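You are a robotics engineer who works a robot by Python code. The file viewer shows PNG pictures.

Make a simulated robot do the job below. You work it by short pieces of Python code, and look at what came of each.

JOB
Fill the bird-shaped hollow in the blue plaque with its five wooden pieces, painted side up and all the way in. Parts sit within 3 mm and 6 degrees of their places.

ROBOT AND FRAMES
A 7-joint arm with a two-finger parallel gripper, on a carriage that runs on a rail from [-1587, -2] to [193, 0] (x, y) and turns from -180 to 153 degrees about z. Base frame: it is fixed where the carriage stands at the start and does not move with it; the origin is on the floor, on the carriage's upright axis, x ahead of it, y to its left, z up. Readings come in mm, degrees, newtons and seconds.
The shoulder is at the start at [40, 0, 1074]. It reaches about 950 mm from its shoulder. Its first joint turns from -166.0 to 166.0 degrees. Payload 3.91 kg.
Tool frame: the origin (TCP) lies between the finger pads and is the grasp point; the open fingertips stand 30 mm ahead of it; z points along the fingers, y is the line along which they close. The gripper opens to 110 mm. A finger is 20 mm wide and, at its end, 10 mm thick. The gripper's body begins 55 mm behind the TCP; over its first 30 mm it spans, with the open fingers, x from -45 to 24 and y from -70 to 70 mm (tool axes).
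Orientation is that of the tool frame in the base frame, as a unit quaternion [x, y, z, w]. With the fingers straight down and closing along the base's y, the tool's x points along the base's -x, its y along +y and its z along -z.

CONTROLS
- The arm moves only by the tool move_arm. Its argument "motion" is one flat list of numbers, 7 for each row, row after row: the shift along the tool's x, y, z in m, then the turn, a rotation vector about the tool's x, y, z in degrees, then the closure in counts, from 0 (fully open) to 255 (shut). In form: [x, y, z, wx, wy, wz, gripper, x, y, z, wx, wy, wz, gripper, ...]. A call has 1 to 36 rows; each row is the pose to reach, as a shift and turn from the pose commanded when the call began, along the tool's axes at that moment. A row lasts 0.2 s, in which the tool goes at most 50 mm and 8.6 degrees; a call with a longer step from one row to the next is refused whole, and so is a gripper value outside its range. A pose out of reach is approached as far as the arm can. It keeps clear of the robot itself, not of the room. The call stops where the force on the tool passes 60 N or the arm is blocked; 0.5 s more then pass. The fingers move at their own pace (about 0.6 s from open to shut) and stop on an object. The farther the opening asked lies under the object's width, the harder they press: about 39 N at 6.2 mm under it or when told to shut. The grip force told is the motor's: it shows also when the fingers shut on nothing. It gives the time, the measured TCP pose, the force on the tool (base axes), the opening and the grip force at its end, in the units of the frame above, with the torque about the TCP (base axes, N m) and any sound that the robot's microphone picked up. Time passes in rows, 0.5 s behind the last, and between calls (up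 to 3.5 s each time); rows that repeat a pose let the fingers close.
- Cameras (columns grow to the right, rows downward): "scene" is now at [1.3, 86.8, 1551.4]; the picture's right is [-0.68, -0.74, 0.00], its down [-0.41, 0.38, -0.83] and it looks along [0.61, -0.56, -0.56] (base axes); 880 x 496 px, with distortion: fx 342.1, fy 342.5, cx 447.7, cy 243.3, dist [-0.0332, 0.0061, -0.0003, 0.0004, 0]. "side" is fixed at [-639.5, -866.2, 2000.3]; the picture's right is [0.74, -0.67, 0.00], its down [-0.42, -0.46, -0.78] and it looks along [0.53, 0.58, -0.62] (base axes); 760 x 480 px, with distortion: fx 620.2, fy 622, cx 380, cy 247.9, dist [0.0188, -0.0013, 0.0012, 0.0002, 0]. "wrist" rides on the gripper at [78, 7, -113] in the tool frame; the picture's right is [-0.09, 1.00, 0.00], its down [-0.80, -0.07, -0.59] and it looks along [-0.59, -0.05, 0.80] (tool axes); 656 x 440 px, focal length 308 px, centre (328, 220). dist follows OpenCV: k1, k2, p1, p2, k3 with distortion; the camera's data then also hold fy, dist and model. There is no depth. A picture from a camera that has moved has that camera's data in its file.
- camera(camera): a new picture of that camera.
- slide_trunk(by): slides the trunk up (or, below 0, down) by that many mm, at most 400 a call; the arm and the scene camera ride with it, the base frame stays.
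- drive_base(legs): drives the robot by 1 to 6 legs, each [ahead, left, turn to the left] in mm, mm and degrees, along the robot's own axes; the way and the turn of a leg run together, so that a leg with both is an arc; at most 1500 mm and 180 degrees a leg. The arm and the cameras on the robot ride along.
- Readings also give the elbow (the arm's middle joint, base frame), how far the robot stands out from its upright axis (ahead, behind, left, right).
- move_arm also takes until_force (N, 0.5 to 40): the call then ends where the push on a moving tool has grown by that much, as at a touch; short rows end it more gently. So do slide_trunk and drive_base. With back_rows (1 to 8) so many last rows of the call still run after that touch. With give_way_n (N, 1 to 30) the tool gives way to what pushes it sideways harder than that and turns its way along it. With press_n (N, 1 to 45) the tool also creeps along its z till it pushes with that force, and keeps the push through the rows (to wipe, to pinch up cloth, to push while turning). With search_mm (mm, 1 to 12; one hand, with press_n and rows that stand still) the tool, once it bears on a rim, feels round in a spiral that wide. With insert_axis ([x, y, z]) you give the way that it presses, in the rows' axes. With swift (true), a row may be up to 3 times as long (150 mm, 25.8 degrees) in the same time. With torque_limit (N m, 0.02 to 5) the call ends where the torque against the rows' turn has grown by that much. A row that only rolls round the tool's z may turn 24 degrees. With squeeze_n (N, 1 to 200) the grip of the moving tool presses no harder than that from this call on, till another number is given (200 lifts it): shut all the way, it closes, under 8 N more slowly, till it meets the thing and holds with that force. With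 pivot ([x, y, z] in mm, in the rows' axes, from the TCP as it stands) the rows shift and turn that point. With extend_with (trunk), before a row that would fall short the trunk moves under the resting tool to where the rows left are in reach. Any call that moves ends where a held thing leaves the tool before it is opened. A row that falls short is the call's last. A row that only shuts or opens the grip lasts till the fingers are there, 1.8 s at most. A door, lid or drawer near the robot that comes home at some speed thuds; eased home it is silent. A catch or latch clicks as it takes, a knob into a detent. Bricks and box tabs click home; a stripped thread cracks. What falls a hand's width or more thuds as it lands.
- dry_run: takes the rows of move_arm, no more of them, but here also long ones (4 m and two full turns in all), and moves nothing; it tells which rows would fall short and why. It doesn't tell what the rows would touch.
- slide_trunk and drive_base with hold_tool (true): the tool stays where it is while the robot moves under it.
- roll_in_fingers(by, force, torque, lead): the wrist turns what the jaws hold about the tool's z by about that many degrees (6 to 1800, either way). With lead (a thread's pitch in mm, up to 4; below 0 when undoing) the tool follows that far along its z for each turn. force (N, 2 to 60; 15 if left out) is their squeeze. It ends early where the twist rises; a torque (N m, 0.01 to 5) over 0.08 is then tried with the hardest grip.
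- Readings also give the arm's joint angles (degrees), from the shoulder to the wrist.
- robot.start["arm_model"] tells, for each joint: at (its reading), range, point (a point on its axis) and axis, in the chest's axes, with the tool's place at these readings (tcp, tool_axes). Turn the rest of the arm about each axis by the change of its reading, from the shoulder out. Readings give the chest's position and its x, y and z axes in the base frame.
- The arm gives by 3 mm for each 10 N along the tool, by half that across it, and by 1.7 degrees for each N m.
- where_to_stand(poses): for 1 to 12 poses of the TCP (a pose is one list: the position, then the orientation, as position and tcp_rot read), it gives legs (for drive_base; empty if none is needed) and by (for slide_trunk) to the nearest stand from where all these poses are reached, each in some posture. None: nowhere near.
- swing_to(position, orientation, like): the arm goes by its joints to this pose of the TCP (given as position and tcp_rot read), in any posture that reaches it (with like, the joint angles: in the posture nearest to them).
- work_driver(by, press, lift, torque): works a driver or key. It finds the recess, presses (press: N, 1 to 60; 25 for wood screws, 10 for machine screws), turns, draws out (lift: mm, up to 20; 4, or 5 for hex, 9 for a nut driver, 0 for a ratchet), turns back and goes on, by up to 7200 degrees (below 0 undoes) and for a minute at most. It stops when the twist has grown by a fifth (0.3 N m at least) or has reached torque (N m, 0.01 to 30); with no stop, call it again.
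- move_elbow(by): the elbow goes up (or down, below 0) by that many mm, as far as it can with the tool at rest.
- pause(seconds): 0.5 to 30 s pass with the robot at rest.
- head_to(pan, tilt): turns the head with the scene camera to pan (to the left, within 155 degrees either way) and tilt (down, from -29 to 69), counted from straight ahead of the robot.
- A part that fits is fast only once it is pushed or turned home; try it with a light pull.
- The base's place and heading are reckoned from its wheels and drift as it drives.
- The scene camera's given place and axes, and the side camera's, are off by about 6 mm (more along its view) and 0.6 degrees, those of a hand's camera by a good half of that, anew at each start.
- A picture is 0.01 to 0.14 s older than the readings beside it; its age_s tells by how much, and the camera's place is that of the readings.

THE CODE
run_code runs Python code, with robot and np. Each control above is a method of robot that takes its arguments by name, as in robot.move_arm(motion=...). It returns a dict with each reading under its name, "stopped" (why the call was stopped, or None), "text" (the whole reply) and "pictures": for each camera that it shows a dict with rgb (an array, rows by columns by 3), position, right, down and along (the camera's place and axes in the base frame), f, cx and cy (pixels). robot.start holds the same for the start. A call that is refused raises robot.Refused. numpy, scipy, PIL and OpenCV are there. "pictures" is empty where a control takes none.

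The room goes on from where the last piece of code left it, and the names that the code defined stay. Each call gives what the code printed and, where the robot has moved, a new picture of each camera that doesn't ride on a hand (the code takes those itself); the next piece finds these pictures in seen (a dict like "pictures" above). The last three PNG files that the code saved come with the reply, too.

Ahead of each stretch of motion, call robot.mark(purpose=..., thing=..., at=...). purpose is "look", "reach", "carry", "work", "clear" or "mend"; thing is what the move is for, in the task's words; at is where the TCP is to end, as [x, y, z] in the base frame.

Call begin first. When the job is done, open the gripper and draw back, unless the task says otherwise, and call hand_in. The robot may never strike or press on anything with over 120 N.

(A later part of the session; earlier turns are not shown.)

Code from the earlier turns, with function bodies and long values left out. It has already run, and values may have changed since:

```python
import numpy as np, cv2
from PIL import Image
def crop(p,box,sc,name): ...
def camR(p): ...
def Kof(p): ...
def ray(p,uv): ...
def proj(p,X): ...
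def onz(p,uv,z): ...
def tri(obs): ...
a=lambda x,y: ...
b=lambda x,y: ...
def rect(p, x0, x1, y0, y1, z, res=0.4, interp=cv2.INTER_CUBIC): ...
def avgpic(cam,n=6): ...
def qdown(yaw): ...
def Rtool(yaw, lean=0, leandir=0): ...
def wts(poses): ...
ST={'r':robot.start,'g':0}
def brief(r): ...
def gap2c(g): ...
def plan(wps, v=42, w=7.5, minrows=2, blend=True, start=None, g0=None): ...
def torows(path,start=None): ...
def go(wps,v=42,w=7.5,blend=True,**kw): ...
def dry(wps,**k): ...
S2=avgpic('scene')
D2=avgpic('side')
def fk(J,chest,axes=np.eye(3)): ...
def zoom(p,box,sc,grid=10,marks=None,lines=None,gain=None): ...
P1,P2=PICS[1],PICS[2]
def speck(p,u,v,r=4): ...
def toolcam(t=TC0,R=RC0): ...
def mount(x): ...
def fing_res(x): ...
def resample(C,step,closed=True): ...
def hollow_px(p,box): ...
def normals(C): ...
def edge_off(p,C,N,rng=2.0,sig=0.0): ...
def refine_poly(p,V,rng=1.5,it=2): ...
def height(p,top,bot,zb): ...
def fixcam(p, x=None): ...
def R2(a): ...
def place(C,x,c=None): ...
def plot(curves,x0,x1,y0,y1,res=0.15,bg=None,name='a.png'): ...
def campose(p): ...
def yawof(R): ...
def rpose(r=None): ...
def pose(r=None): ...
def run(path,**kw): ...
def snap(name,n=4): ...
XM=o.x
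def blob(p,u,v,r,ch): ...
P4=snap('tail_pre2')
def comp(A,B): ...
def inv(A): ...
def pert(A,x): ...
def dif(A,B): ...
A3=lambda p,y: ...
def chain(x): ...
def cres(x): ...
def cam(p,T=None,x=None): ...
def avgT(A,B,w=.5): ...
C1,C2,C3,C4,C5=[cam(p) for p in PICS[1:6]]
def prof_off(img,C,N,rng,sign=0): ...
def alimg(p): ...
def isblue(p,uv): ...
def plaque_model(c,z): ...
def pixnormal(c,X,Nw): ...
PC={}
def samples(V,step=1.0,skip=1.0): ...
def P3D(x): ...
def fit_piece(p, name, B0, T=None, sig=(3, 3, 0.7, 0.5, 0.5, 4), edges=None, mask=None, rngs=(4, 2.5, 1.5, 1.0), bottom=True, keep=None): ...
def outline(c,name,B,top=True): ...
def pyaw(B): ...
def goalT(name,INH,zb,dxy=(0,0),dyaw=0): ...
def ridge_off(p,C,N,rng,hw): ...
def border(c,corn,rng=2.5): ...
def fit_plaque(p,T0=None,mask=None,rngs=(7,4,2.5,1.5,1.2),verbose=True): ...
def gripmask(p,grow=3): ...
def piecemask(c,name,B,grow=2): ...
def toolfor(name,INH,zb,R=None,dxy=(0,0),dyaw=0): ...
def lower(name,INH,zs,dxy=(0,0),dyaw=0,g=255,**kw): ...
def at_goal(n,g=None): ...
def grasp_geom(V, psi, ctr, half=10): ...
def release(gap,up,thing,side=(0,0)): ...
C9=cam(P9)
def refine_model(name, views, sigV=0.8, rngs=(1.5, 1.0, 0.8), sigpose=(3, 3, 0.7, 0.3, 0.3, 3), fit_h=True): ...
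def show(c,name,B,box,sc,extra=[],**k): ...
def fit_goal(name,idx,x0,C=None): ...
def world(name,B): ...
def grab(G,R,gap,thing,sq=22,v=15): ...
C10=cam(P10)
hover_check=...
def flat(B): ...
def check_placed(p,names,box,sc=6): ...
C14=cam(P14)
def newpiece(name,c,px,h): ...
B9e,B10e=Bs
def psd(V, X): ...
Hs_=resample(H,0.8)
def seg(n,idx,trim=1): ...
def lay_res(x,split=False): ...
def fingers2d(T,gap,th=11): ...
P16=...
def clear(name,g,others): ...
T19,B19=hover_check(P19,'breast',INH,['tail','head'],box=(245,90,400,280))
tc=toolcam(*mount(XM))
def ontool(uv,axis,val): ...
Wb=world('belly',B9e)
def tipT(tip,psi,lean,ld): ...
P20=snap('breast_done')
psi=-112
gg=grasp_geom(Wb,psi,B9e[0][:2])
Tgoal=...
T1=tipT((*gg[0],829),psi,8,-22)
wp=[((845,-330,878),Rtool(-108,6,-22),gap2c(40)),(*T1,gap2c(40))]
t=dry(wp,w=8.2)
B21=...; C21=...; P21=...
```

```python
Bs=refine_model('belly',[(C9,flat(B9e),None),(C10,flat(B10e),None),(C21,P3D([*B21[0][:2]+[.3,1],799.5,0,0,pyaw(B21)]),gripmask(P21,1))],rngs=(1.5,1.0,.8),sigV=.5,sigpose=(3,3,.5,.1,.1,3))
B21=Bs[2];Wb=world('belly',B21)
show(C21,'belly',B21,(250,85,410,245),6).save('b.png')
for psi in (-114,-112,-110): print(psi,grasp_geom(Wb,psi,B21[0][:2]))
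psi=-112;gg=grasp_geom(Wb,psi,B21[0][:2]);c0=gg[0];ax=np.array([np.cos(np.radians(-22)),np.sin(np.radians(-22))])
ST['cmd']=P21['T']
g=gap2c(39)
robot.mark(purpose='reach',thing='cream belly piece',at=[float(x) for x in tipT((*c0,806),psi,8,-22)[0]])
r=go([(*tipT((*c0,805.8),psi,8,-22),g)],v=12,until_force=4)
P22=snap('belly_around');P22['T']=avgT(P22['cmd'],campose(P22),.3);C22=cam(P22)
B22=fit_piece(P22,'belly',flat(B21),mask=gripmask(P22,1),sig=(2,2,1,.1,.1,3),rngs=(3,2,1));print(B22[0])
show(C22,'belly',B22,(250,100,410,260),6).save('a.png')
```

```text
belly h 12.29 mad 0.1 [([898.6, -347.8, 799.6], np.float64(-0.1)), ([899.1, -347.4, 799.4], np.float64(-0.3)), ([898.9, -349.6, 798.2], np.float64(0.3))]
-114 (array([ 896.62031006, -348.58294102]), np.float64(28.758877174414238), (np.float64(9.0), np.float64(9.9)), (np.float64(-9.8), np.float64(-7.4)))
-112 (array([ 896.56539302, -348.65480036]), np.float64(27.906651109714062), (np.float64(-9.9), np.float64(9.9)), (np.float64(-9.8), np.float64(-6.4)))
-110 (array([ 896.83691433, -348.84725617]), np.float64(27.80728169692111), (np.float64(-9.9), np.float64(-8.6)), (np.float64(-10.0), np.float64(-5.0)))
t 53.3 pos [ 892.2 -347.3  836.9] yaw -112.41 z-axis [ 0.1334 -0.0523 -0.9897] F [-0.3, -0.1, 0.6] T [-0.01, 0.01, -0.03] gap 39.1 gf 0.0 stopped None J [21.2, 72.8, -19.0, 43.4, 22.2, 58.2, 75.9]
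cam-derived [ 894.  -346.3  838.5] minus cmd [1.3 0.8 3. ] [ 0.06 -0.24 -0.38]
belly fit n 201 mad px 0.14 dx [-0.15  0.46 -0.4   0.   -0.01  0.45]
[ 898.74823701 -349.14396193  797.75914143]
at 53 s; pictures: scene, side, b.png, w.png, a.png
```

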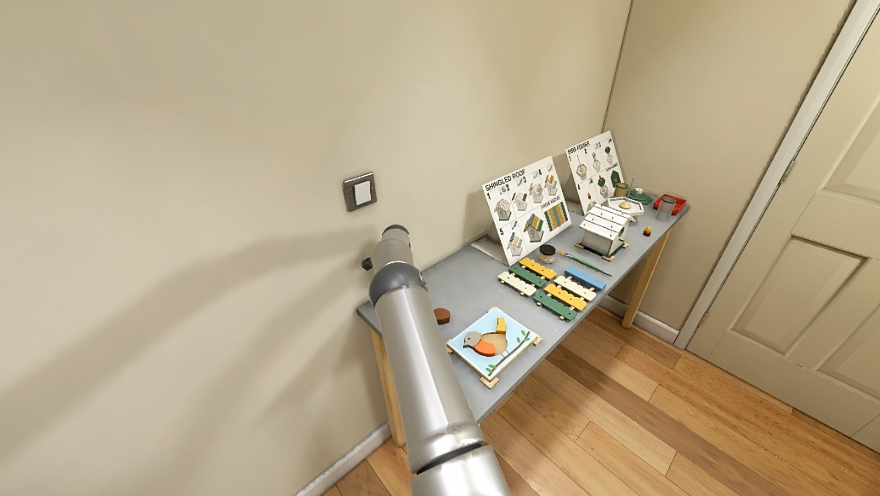

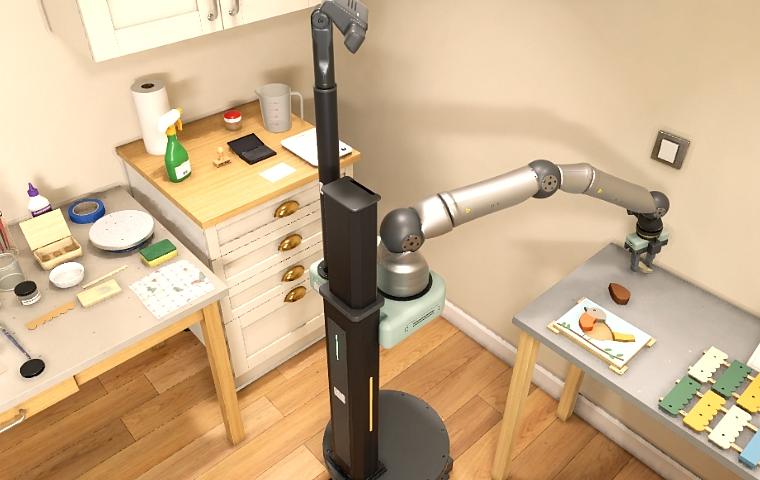

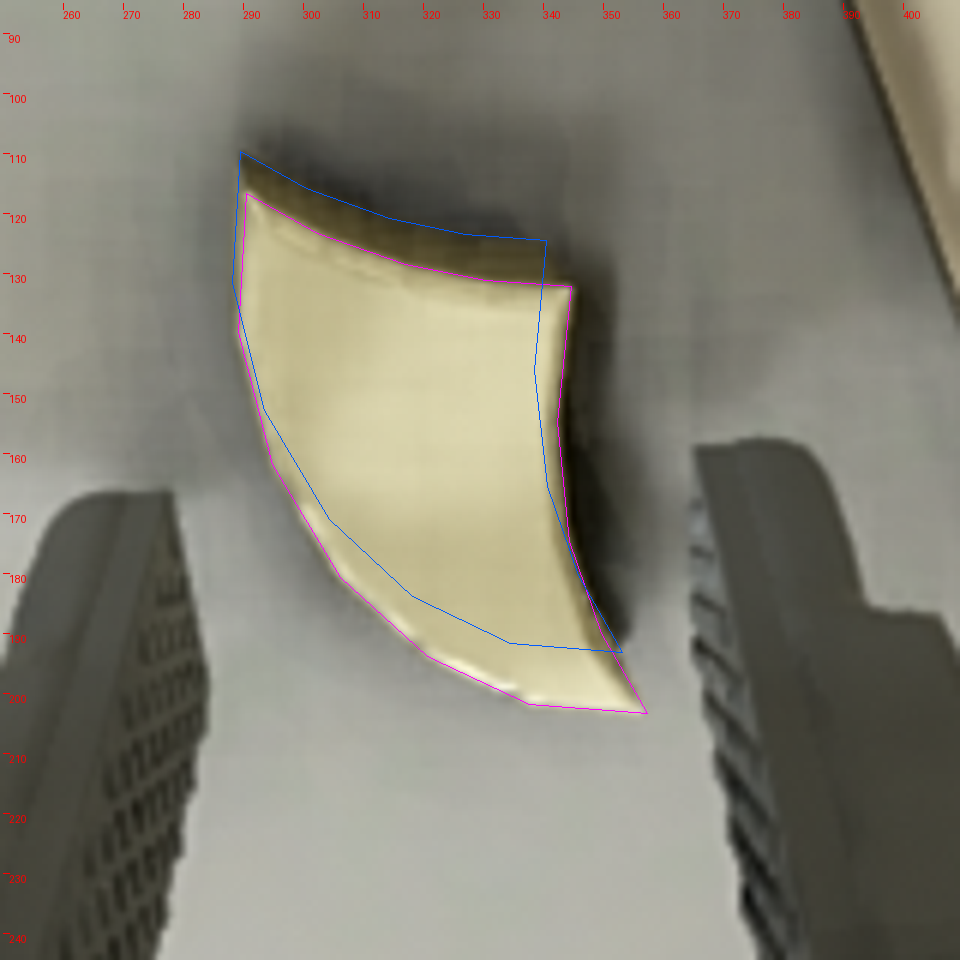

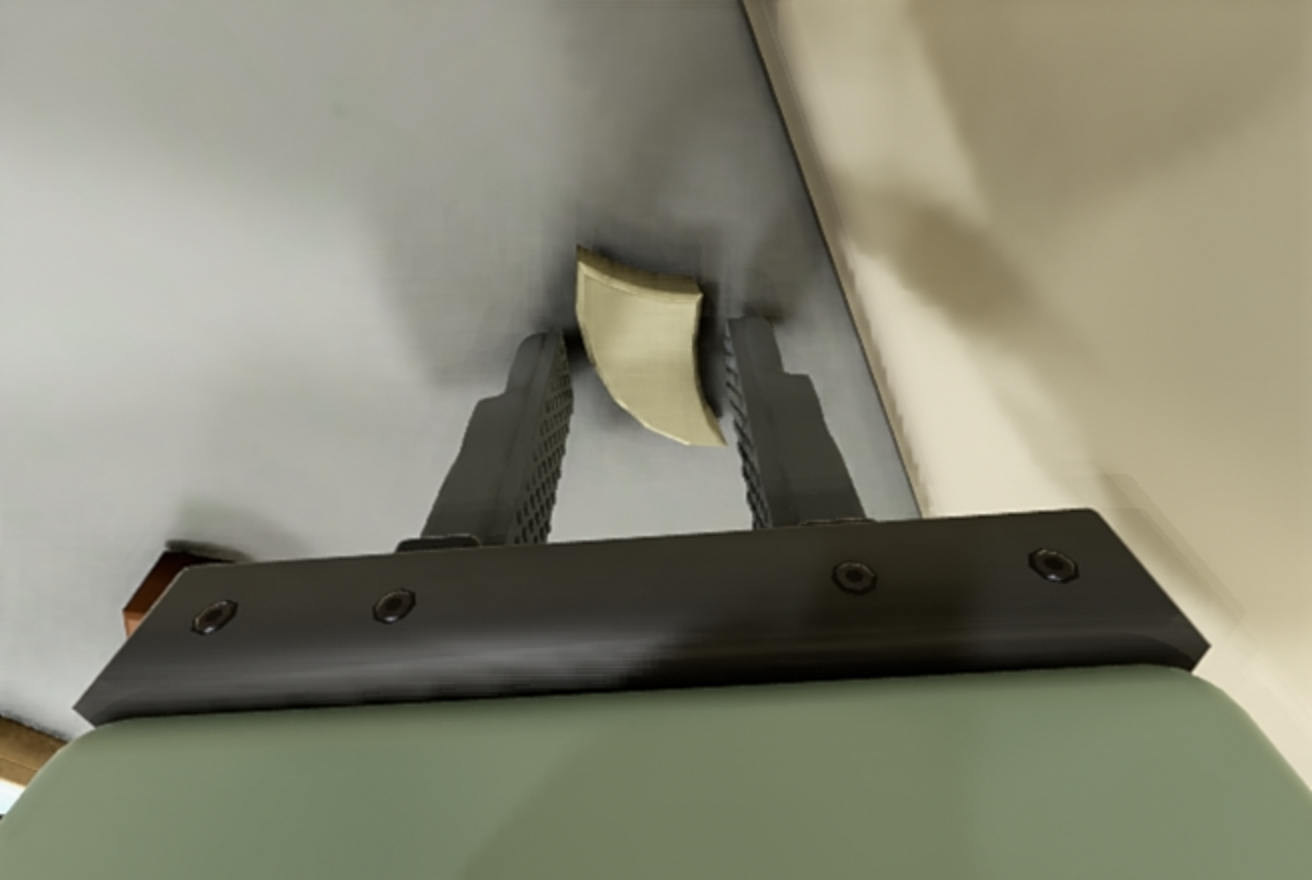

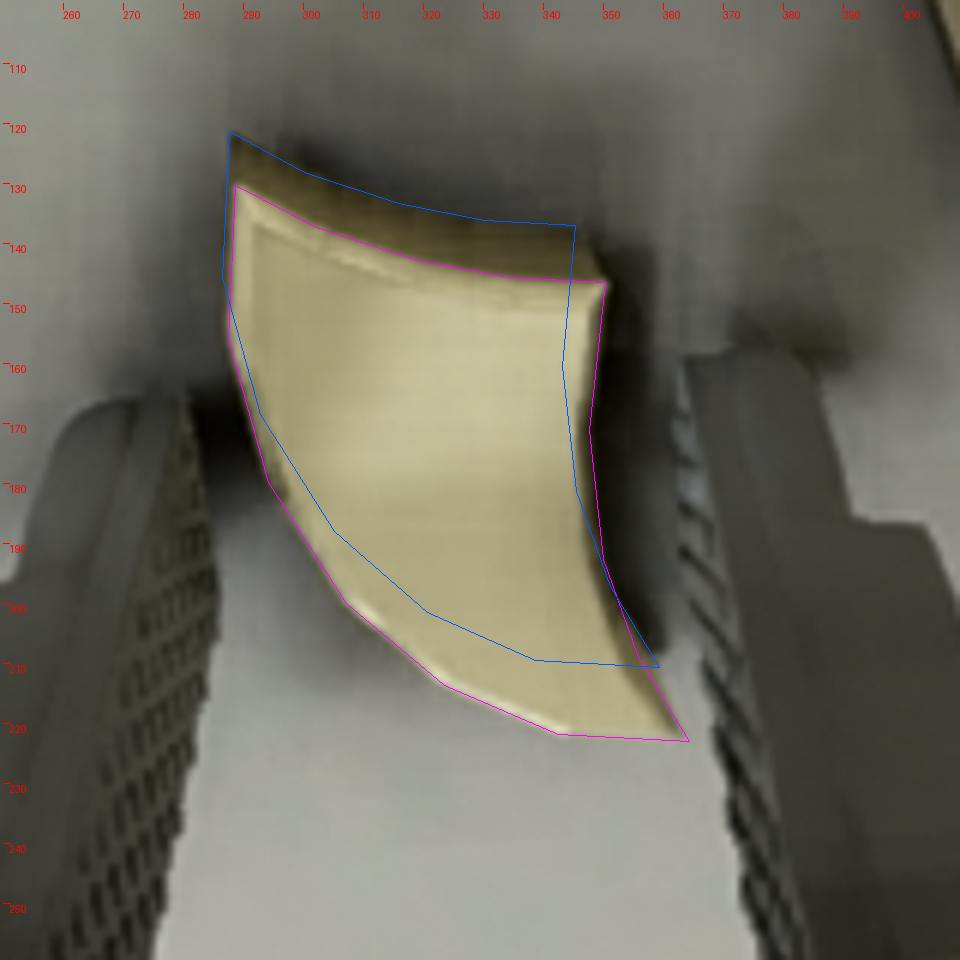

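```python
c1=c0-ax*27
path=[]
for s_,ln,z in ((0,7.6,804.6),(.05,7,803.7),(.17,6,803.5),(.33,4.8,803.5),(.52,3.4,803.5),(.72,2,803.6),(.88,.8,803.7),(.97,.2,803.7),(1,0,803.7)):
    path.append((*tipT((*(c0+(c1-c0)*s_),z),psi,ln,-22),gap2c(39-3*s_)))
t=robot.dry_run(motion=torows(path))['text'];print(t)
if t.startswith('every'):
    robot.mark(purpose='reach',thing='cream belly piece',at=[float(x) for x in path[-1][0]])
    r=run(path,until_force=5)
    if not r['stopped']:
        r=run([(*path[-1][:2],255)],squeeze_n=22)
    P23=snap('belly_grip');P23['T']=avgT(P23['cmd'],campose(P23),.3);C23=cam(P23)
    B23=fit_piece(P23,'belly',P3D([*(B22[0][:2]-ax*27),798,0,0,pyaw(B22)]),mask=gripmask(P23,1),sig=(3,3,1,.1,.1,5),rngs=(6,3,2,1));print(B23[0])
    show(C23,'belly',B23,(250,100,410,260),6).save('a.png')
    INH=comp(inv(P23['T']),B23);print(INH[0].round(2))
```

```text
every row is in reach
t 55.7 pos [ 869.5 -339.2  835.4] yaw -112.43 z-axis [ 0.0044  0.0078 -1.    ] F [0.3, 1.0, 0.5] T [-0.03, 0.01, 0.0] gap 36.1 gf 0.1 stopped None J [21.6, 74.4, -19.5, 40.0, 20.8, 68.0, 77.1]
t 56.7 pos [ 869.6 -339.1  835.4] yaw -112.43 z-axis [ 0.0044  0.0078 -1.    ] F [-0.1, -1.1, 1.0] T [-0.06, -0.04, -0.02] gap 26.3 gf 19.4 stopped None J [21.6, 74.4, -19.5, 40.0, 20.8, 68.0, 77.1]
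  >> ['mean force: [0.08, 0.16, 0.02]']
cam-derived [ 870.5 -339.4  834.5] minus cmd [-1.1 -0.9  0.8] [ 0.46 -0.21 -0.45]
belly fit n 133 mad px 0.11 dx [-0.27 -0.74 -0.1   0.01 -0.02 -1.56]
[ 873.44635297 -339.77057689  797.89901152]
[-0.15  2.43 36.04]
at 57 s; pictures: scene, side, w.png, a.png
```

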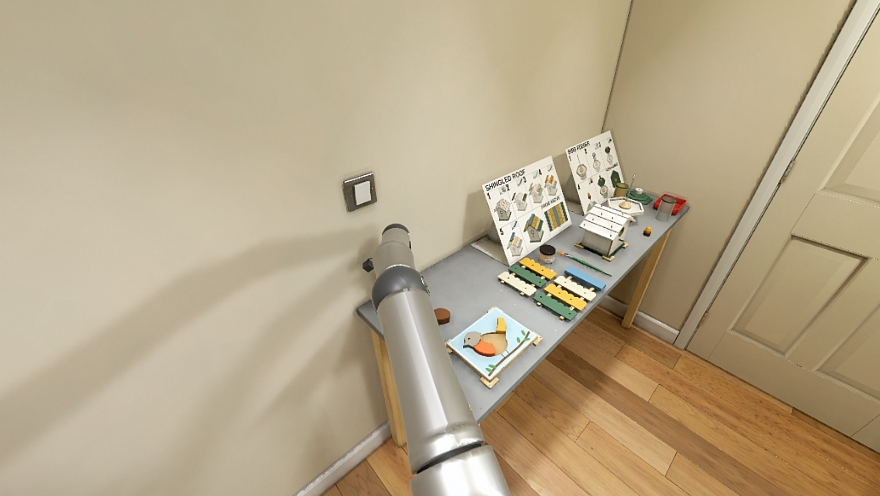

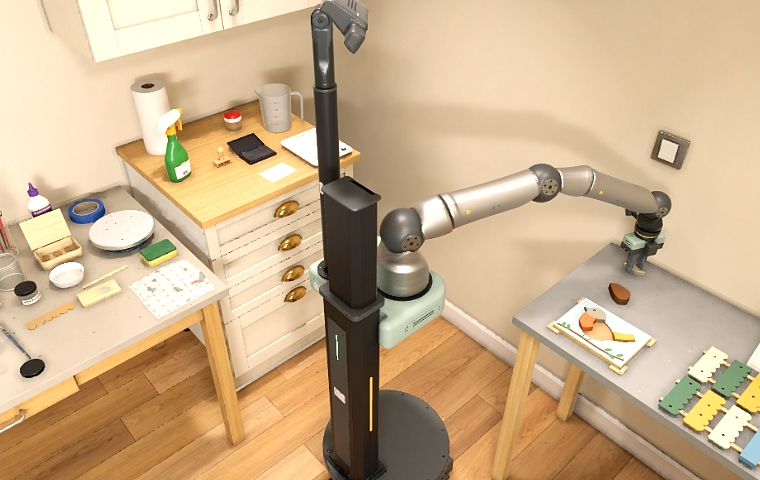

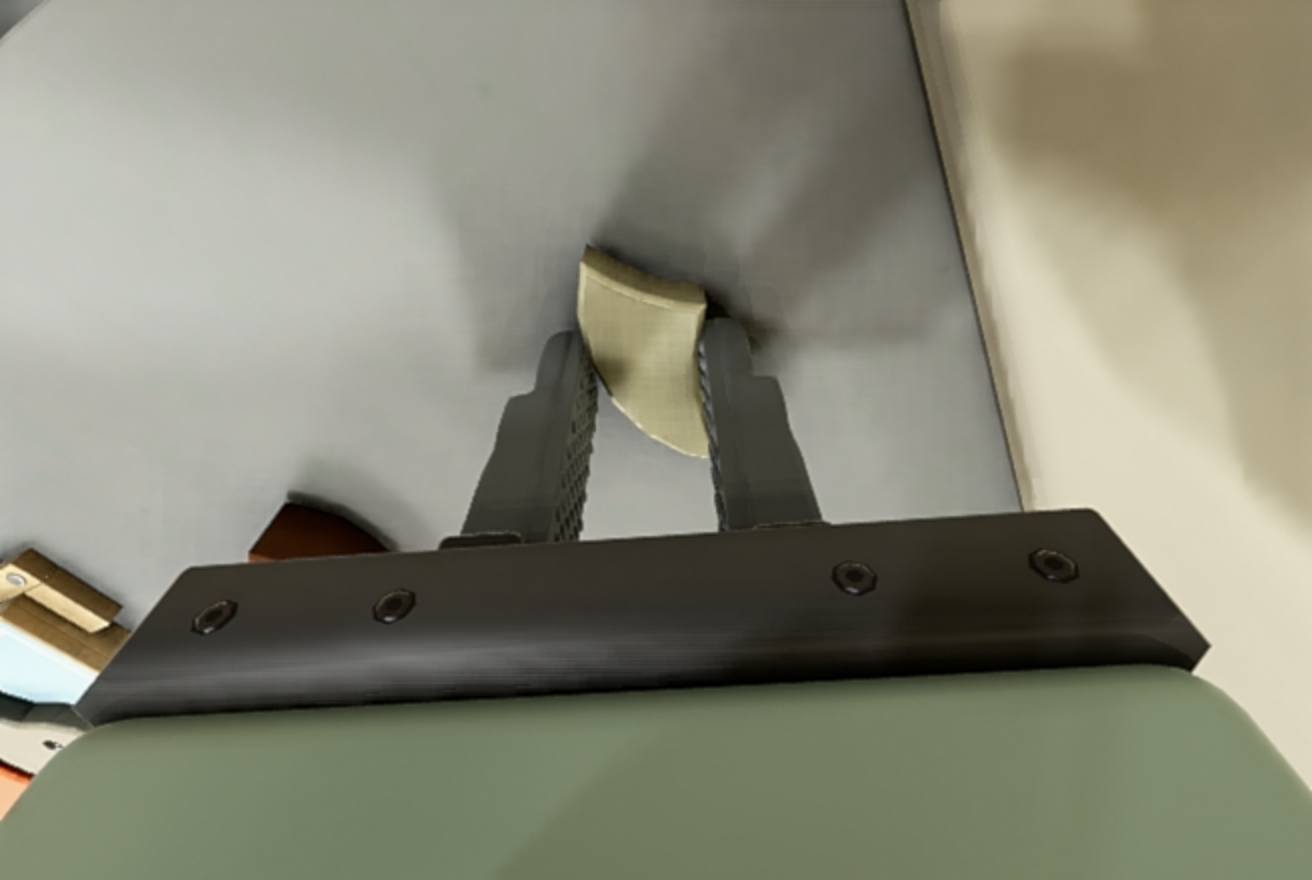

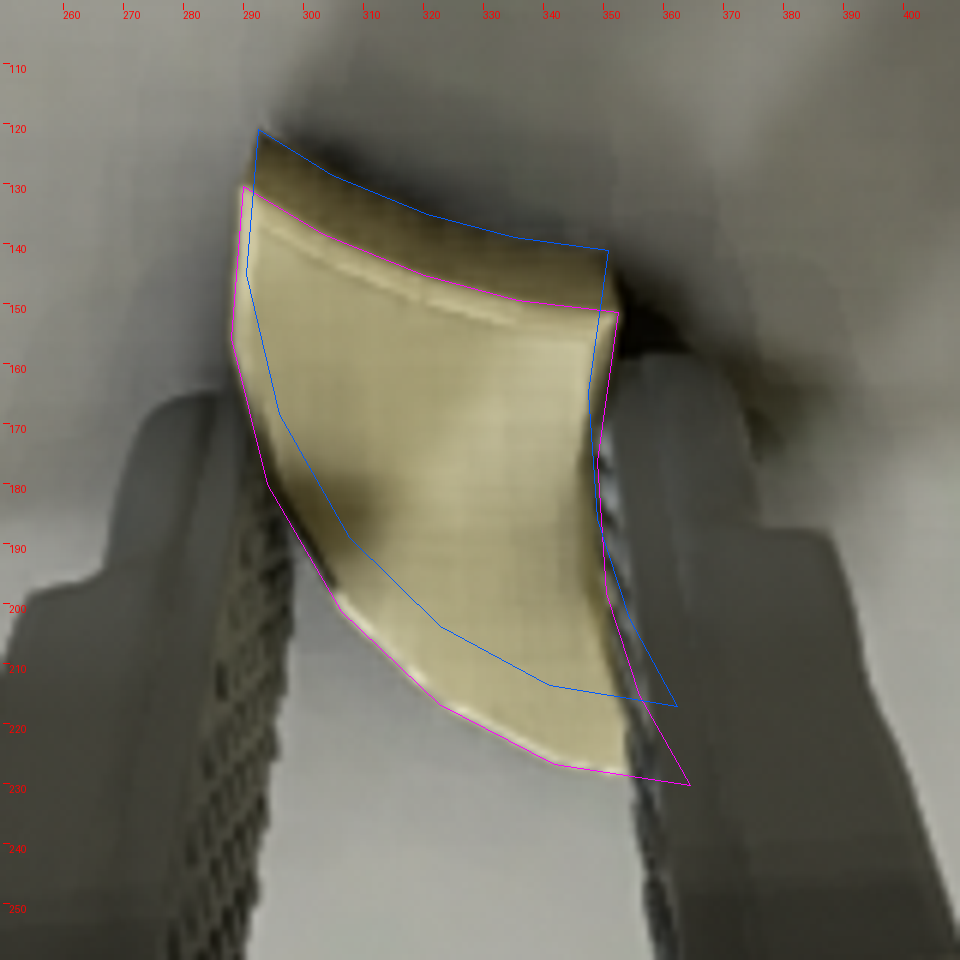

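```python
PC['breast']['B']=P3D([563.6,-377.18,812,0,0,64.15]);PC['head']['B']=P3D([606.6,-374.25,812,0,0,-172.9]);PC['tail']['B']=P3D([586.9,-471.1,812,0,0,118.8])
g=PC['belly']['goal'];print(g,clear('belly',g,['breast']))
for dx in (2,3,4):
    best=max(((min(c['rim']-.4,c['breast']),dy,dt,c) for dy in np.arange(-3.5,.1,.25) for dt in np.arange(-2,4.1,1) for c in [clear('belly',g+[dx,dy,dt],['breast'])]),key=lambda t:t[0]);print(dx,best)
ST['cmd']=avgT(P23['T'],campose(P23),.3)
Th=goalT('belly',INH,833,dxy=(3,-2),dyaw=2);print(Th[0].round(1),yawof(Th[1]),Th[1].as_matrix()[:,2])
p0,R0=pose()
wp=[(p0+[-12,2,46],R0,255),(Th[0]+[10,0,14],Th[1],255),(Th[0],Th[1],255)]
t=dry(wp);print(t)
if t.startswith('every'):
    robot.mark(purpose='carry',thing='cream belly piece',at=[float(x) for x in goalT('belly',INH,812)[0]])
    go(wp)
    P24=snap('belly_hover')
    T24,B24=hover_check(P24,'belly',INH,['tail','head','breast'],box=(250,60,430,260))
```

```text
[ 540.30397224 -415.09691699    9.73448489] {'rim': 0.62, 'breast': 0.61}
2 (0.82, np.float64(-1.5), np.float64(4.0), {'rim': 1.33, 'breast': 0.82})
3 (0.94, np.float64(-2.0), np.float64(4.0), {'rim': 1.42, 'breast': 0.94})
4 (1.02, np.float64(-2.5), np.float64(4.0), {'rim': 1.42, 'breast': 1.05})
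[ 540.9 -416.6  869. ] -99.61563579476962 [ 3.16357699e-04  2.34726158e-03 -9.99997195e-01]
every row is in reach
t 59.4 pos [ 541.8 -414.   868.8] yaw -99.49 z-axis [ 0.0015  0.0013 -1.    ] F [0.6, 0.1, 0.2] T [0.01, 0.03, -0.01] gap 26.2 gf 22.8 stopped None J [40.7, 41.1, -16.6, 104.0, 18.1, 37.5, 31.5]
cam-derived [ 542.9 -413.6  869.7] minus cmd [2.  3.1 0.7] [-0.1  -0.07  0.13]
plaque fit n 340 hollow 36 border 69 mad px 0.10 dx [-0.11  0.23 -0.91  0.17 -0.38  0.17]
belly fit n 134 mad px 0.34 dx [ 0.33 -0.53 -1.65  1.24 -3.41  0.16]
piece [ 544.45 -415.25  832.44] 11.97 refit [ 544.78 -415.78  830.79] 12.11 goal [ 540.3  -415.1     9.73] tool [ 541.8  -414.87  868.47] [ 0.0076  0.0044 -1.    ]
at 59 s; pictures: scene, side, w.png, a.png, b.png
```

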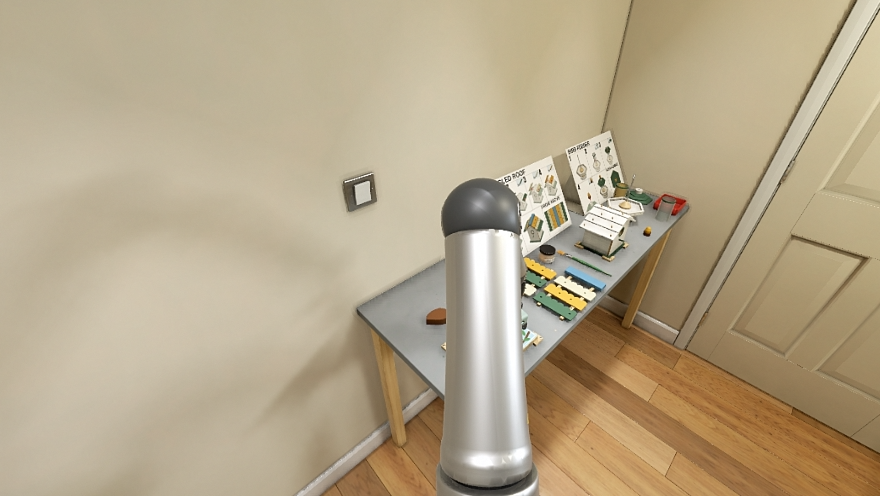

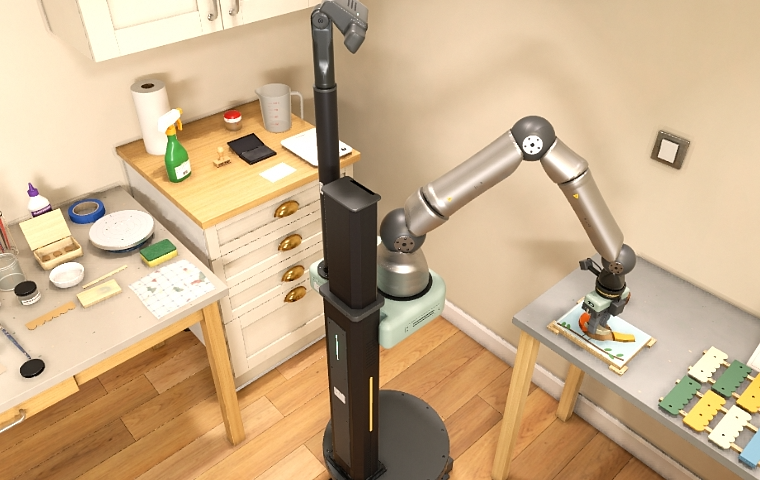

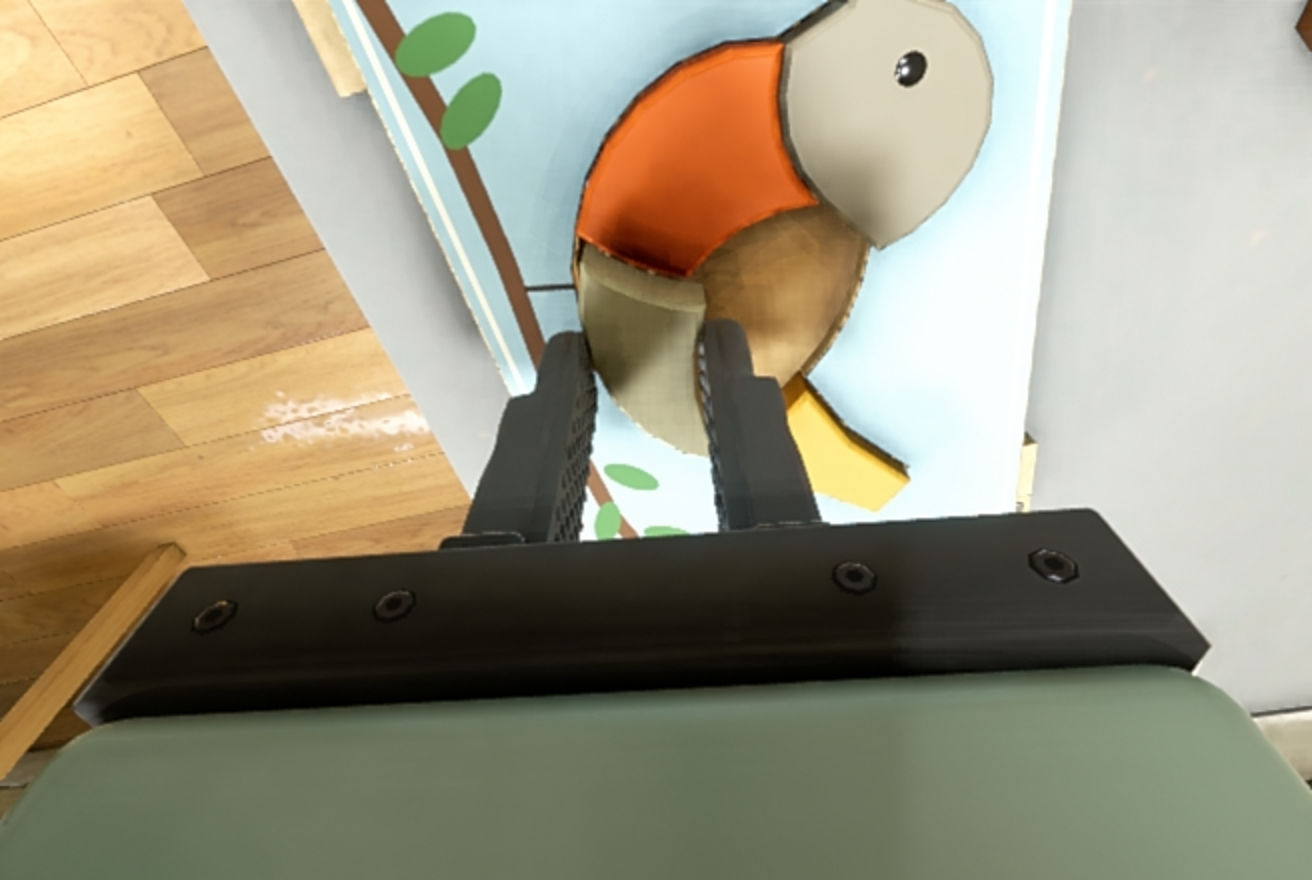

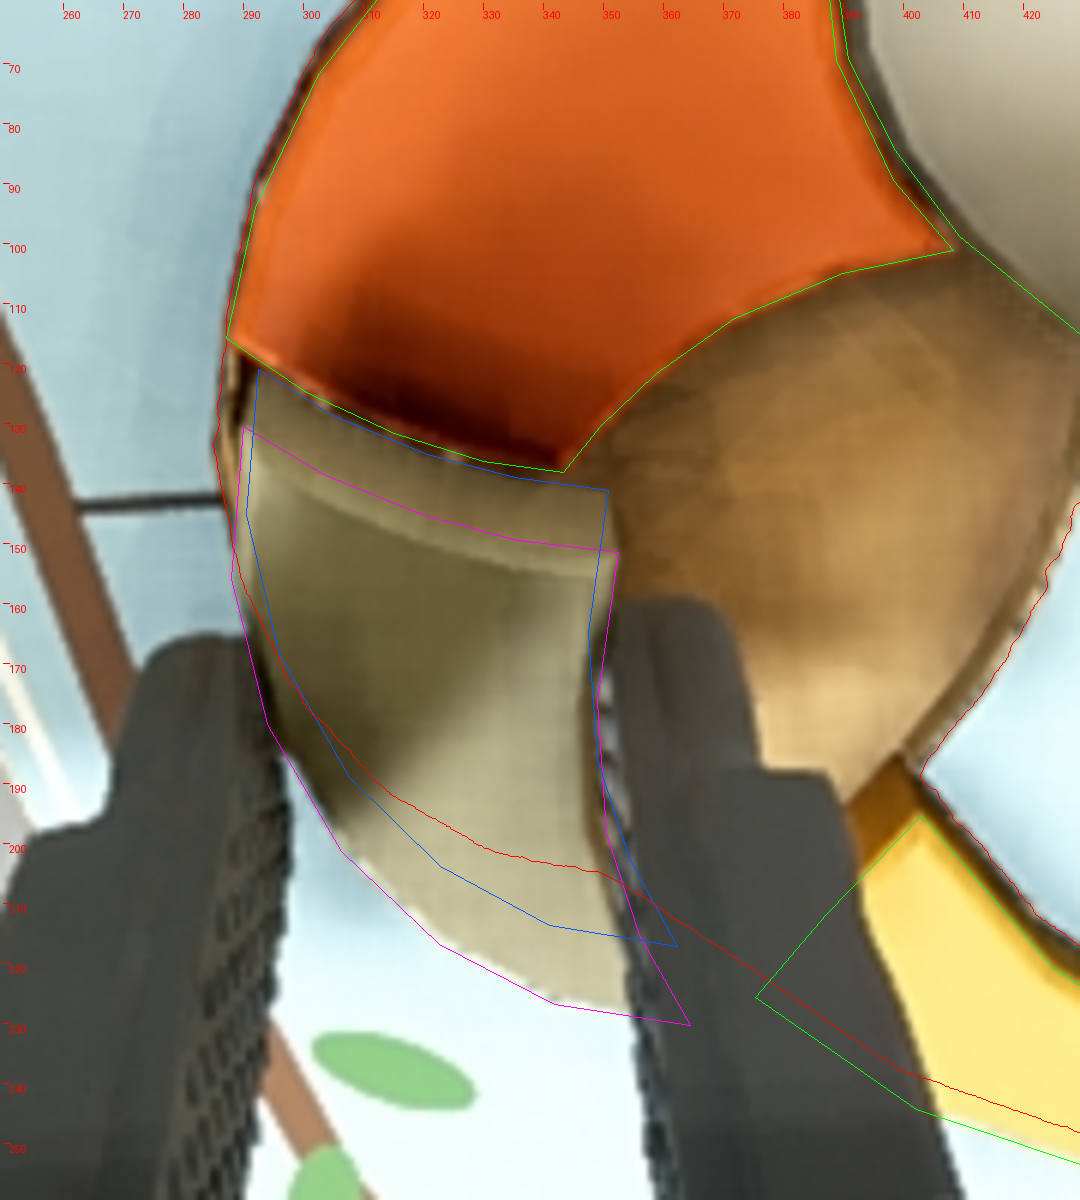

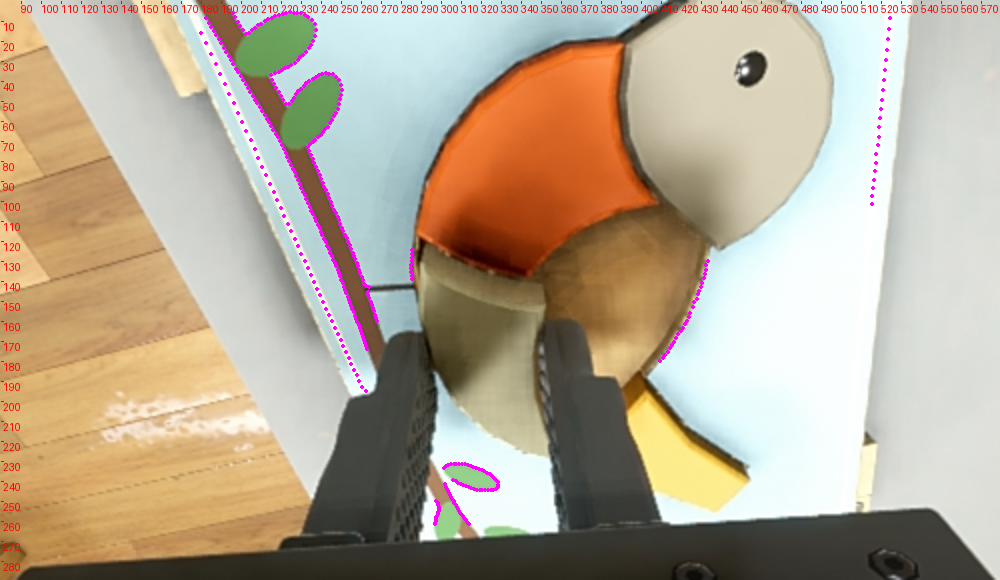

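```python
def clear2(name,g,others):
    X=resample(at_goal(name,g),0.5);d=[(-psd(Hs_,X)).min()-.4]
    for n in others: 
        W=world(n,PC[n]['B']);d.append(min(psd(W,X).min(),psd(at_goal(name,g),W).min()))
    return np.array(d)
from scipy.optimize import minimize
for dx in (3,5,7,9):
    o=minimize(lambda x:-clear2('belly',g+[dx,x[0],x[1]],['breast']).min(),[-.7*dx,1.5*dx],method='Nelder-Mead',options=dict(xatol=.05,fatol=.01))
    T=goalT('belly',INH,812,(dx,o.x[0]),o.x[1])
    print(dx,o.x.round(2),clear2('belly',g+[dx,*o.x],['breast','tail']).round(2),[min(psd(world(n,PC[n]['B']),resample(f,.5)).min() for f in fingers2d(T,26.3)).round(1) for n in ('breast','tail')])
```

```text
3 [-2.15  4.59] [ 1.02  1.01 13.28] [np.float64(8.4), np.float64(22.4)]
5 [-4.6  12.78] [1.87 1.87 8.71] [np.float64(9.2), np.float64(20.4)]
7 [-6.43 17.  ] [2.84 2.85 5.54] [np.float64(10.3), np.float64(18.6)]
9 [-8.01 22.1 ] [3.69 3.69 2.85] [np.float64(11.1), np.float64(17.3)]
at 59 s; pictures: none, as the robot has not moved
```

```python
ST['cmd']=T24
steps=[(831.6,4.6,-2.5,7),(830.3,5,-4.4,12),(828,5,-4.5,12.3),(825,5,-4.5,12.3),(822,5,-4.5,12.3),(819,5,-4.5,12.3),(816.6,5,-4.5,12.3),(814.8,5,-4.5,12.3),(813.6,5,-4.5,12.3),(813,5,-4.5,12.3)]
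r=run([(*goalT('belly',INH,z,(dx,dy),dt),255) for z,dx,dy,dt in steps],until_force=5)
P25=snap('belly_down')
T25,B25=hover_check(P25,'belly',INH,['tail','head','breast'],box=(250,60,430,260))
```

```text
t 61.6 pos [ 541.3 -420.5  850.8] yaw -89.35 z-axis [-0.0042 -0.0071 -1.    ] F [0.4, -1.1, -0.2] T [0.02, 0.01, -0.02] gap 26.2 gf 23.4 stopped None J [43.0, 43.3, -13.9, 102.9, 15.8, 35.6, 23.1]
cam-derived [ 542.5 -420.   851.1] minus cmd [-0.3 -0.5  2. ] [-0.46  0.26 -0.05]
plaque fit n 248 hollow 44 border 105 mad px 0.10 dx [-0.82 -1.33  0.74 -0.03 -0.27  0.06]
belly fit n 132 mad px 0.28 dx [-0.2   0.43 -0.    2.41 -0.1  -0.73]
piece [ 544.41 -421.32  814.76] 22.06 refit [ 544.21 -420.89  814.76] 21.31 goal [ 540.3  -415.1     9.73] tool [ 541.89 -421.12  850.8 ] [ 0.0024 -0.0022 -1.    ]
at 62 s; pictures: scene, side, w.png, a.png, b.png
```

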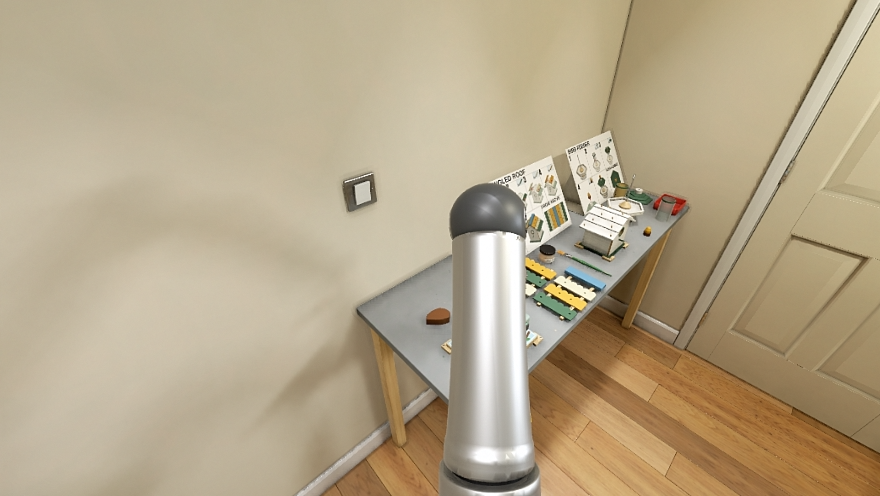

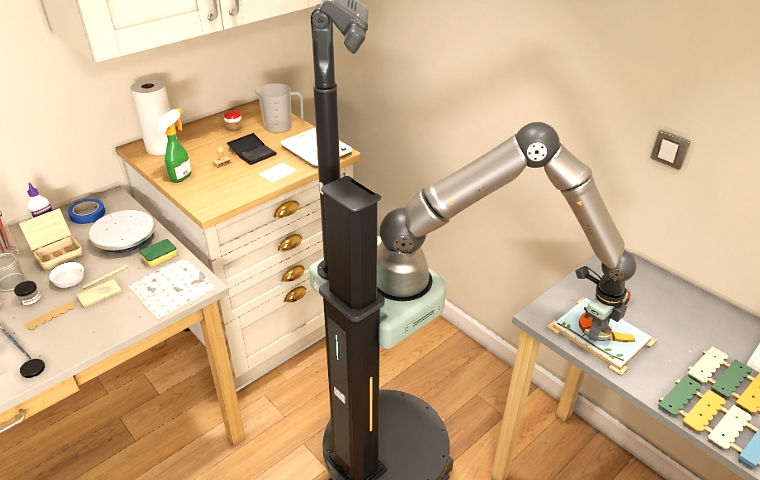

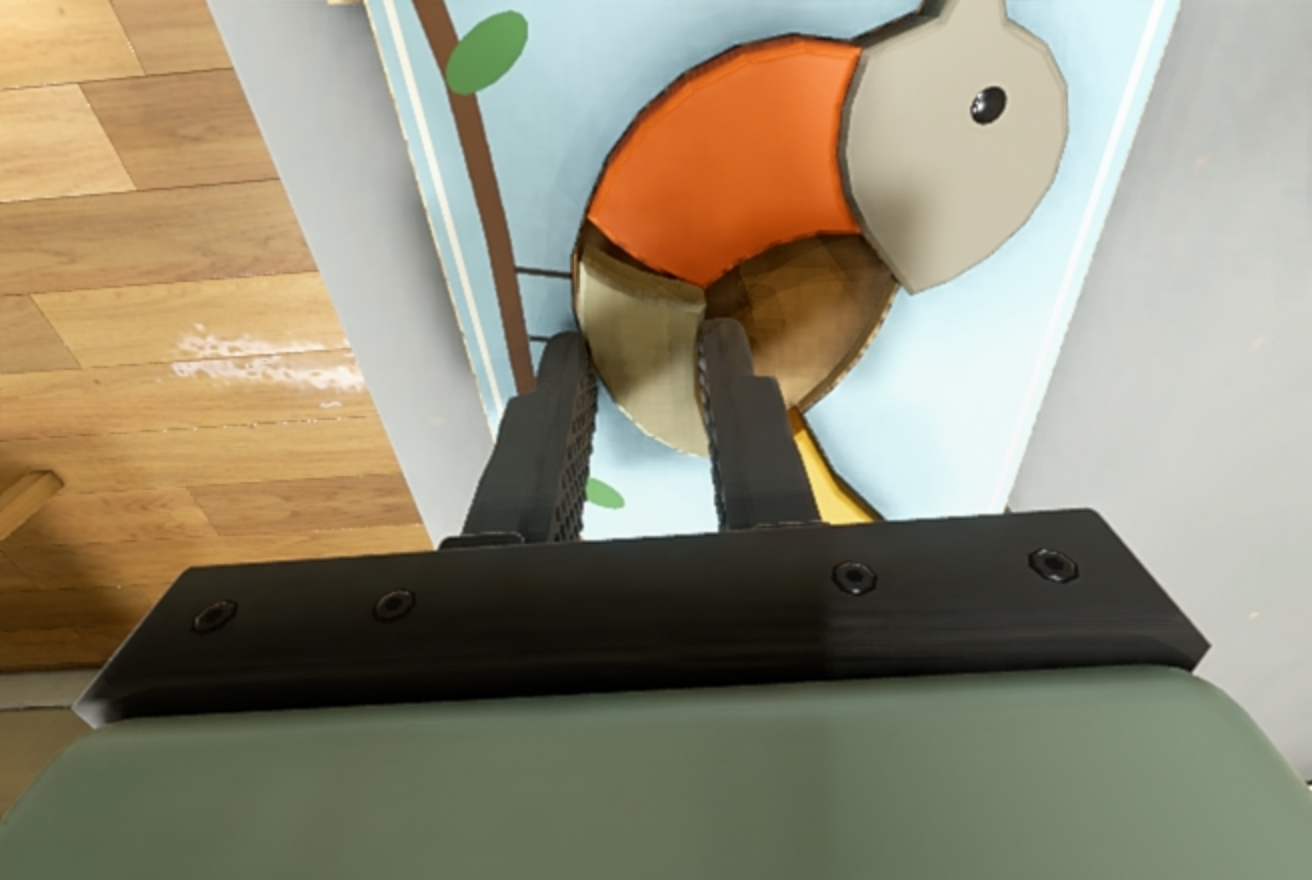

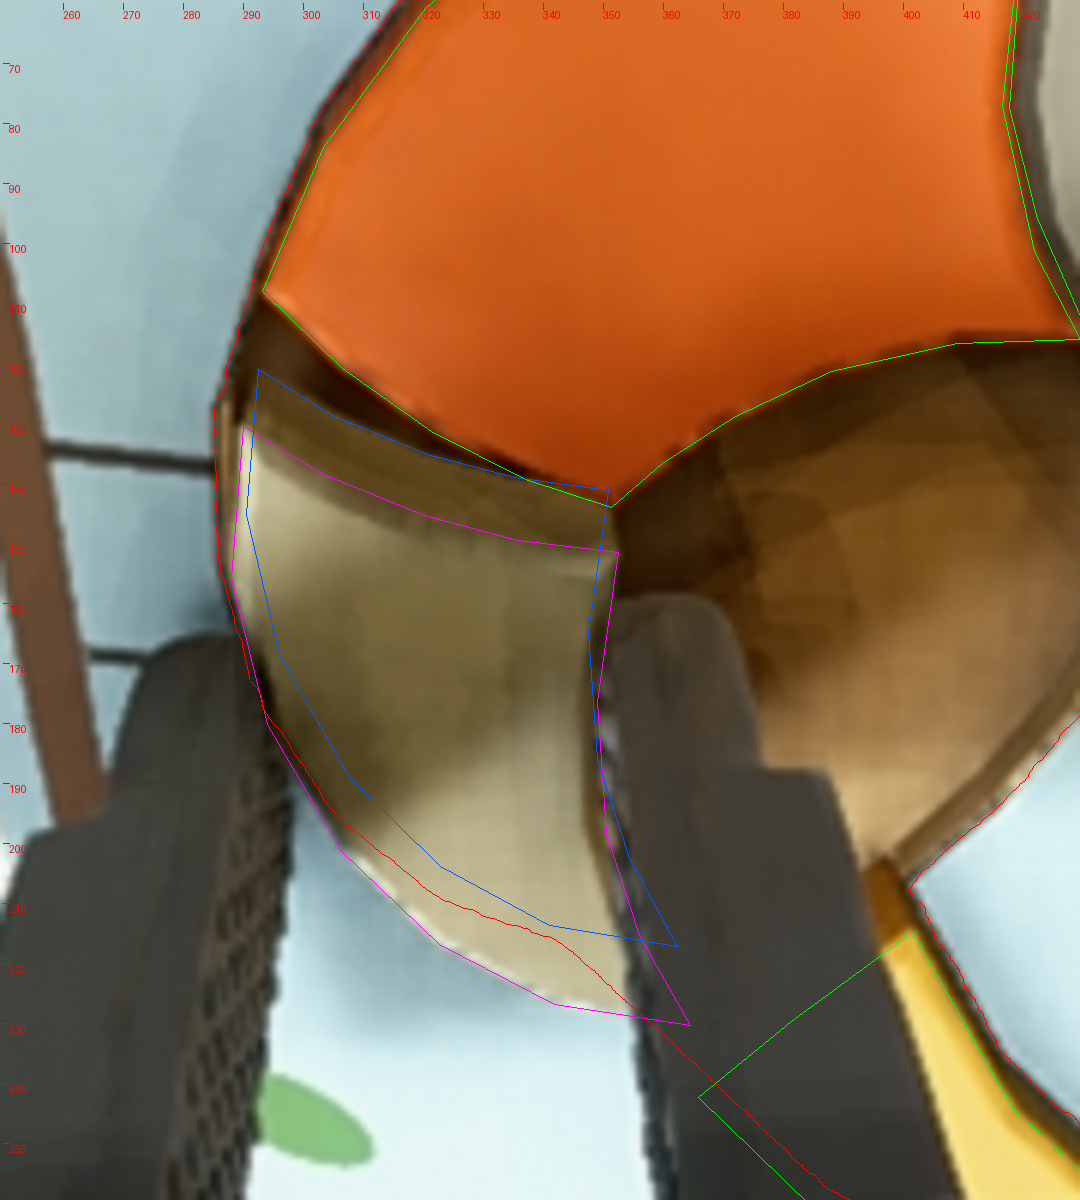

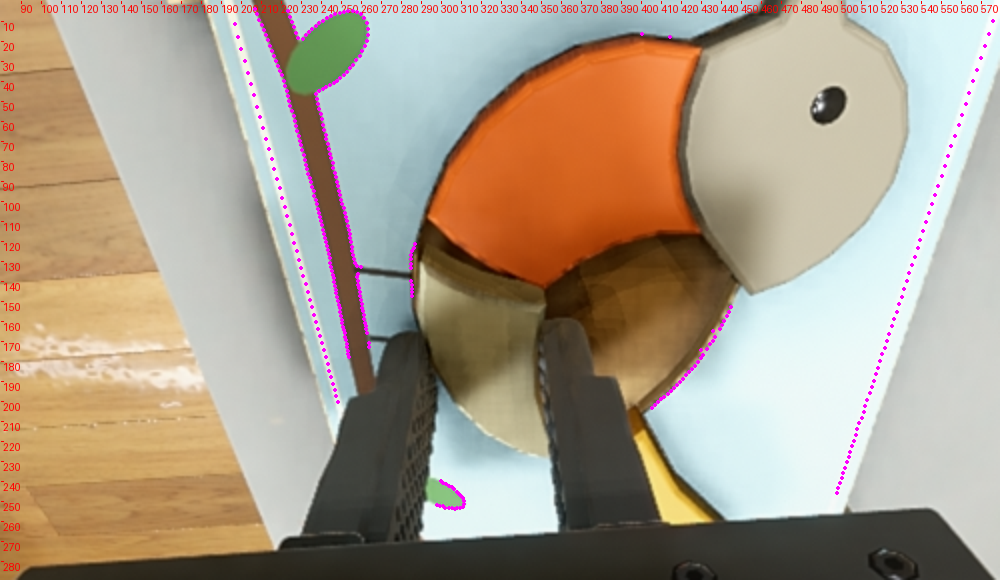

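```python
ST['cmd']=T25
steps=[(813.8,4.3,-5.2,11.3),(813.1,4,-3.8,9),(812.9,3.1,-2.5,6),(812.8,2,-1.4,3.5),(812.7,1,-.6,1.6),(812.6,.2,-.1,.4),(812.3,-.2,.15,0),(811.8,-.3,.2,0),(811.3,-.3,.2,0),(811.3,-.3,.2,0)]
r=run([(*goalT('belly',INH,z,(dx,dy),dt),255) for z,dx,dy,dt in steps],until_force=5)
P26=snap('belly_home')
T26,B26=hover_check(P26,'belly',INH,['tail','head','breast'],box=(250,60,430,260))
B=comp(T26,INH);print(clear('belly',np.r_[B[0][:2],pyaw(B)],['breast']))
```

```text
t 63.7 pos [ 536.6 -414.4  848.6] yaw -101.61 z-axis [-8.4e-03  9.0e-04 -1.0e+00] F [1.0, -0.9, 2.6] T [0.01, 0.0, -0.04] gap 26.2 gf 23.5 stopped None J [40.7, 43.4, -16.8, 104.2, 19.3, 35.6, 32.4]
cam-derived [ 539.1 -414.1  848. ] minus cmd [1.5 0.2 0.6] [-0.13  0.48 -0.02]
plaque fit n 290 hollow 29 border 103 mad px 0.10 dx [-0.63 -0.39  0.21  0.13 -0.28  0.11]
belly fit n 103 mad px 0.17 dx [ 0.05 -0.22 -0.06  0.11 -0.01  0.1 ]
piece [ 540.12 -415.14  811.83] 9.84 refit [ 540.18 -415.35  811.76] 9.93 goal [ 540.3  -415.1     9.73] tool [ 537.73 -414.63  847.87] [ 0.0011  0.0035 -1.    ]
{'rim': 0.46, 'breast': 0.71}
at 64 s; pictures: scene, side, w.png, a.png, b.png
```

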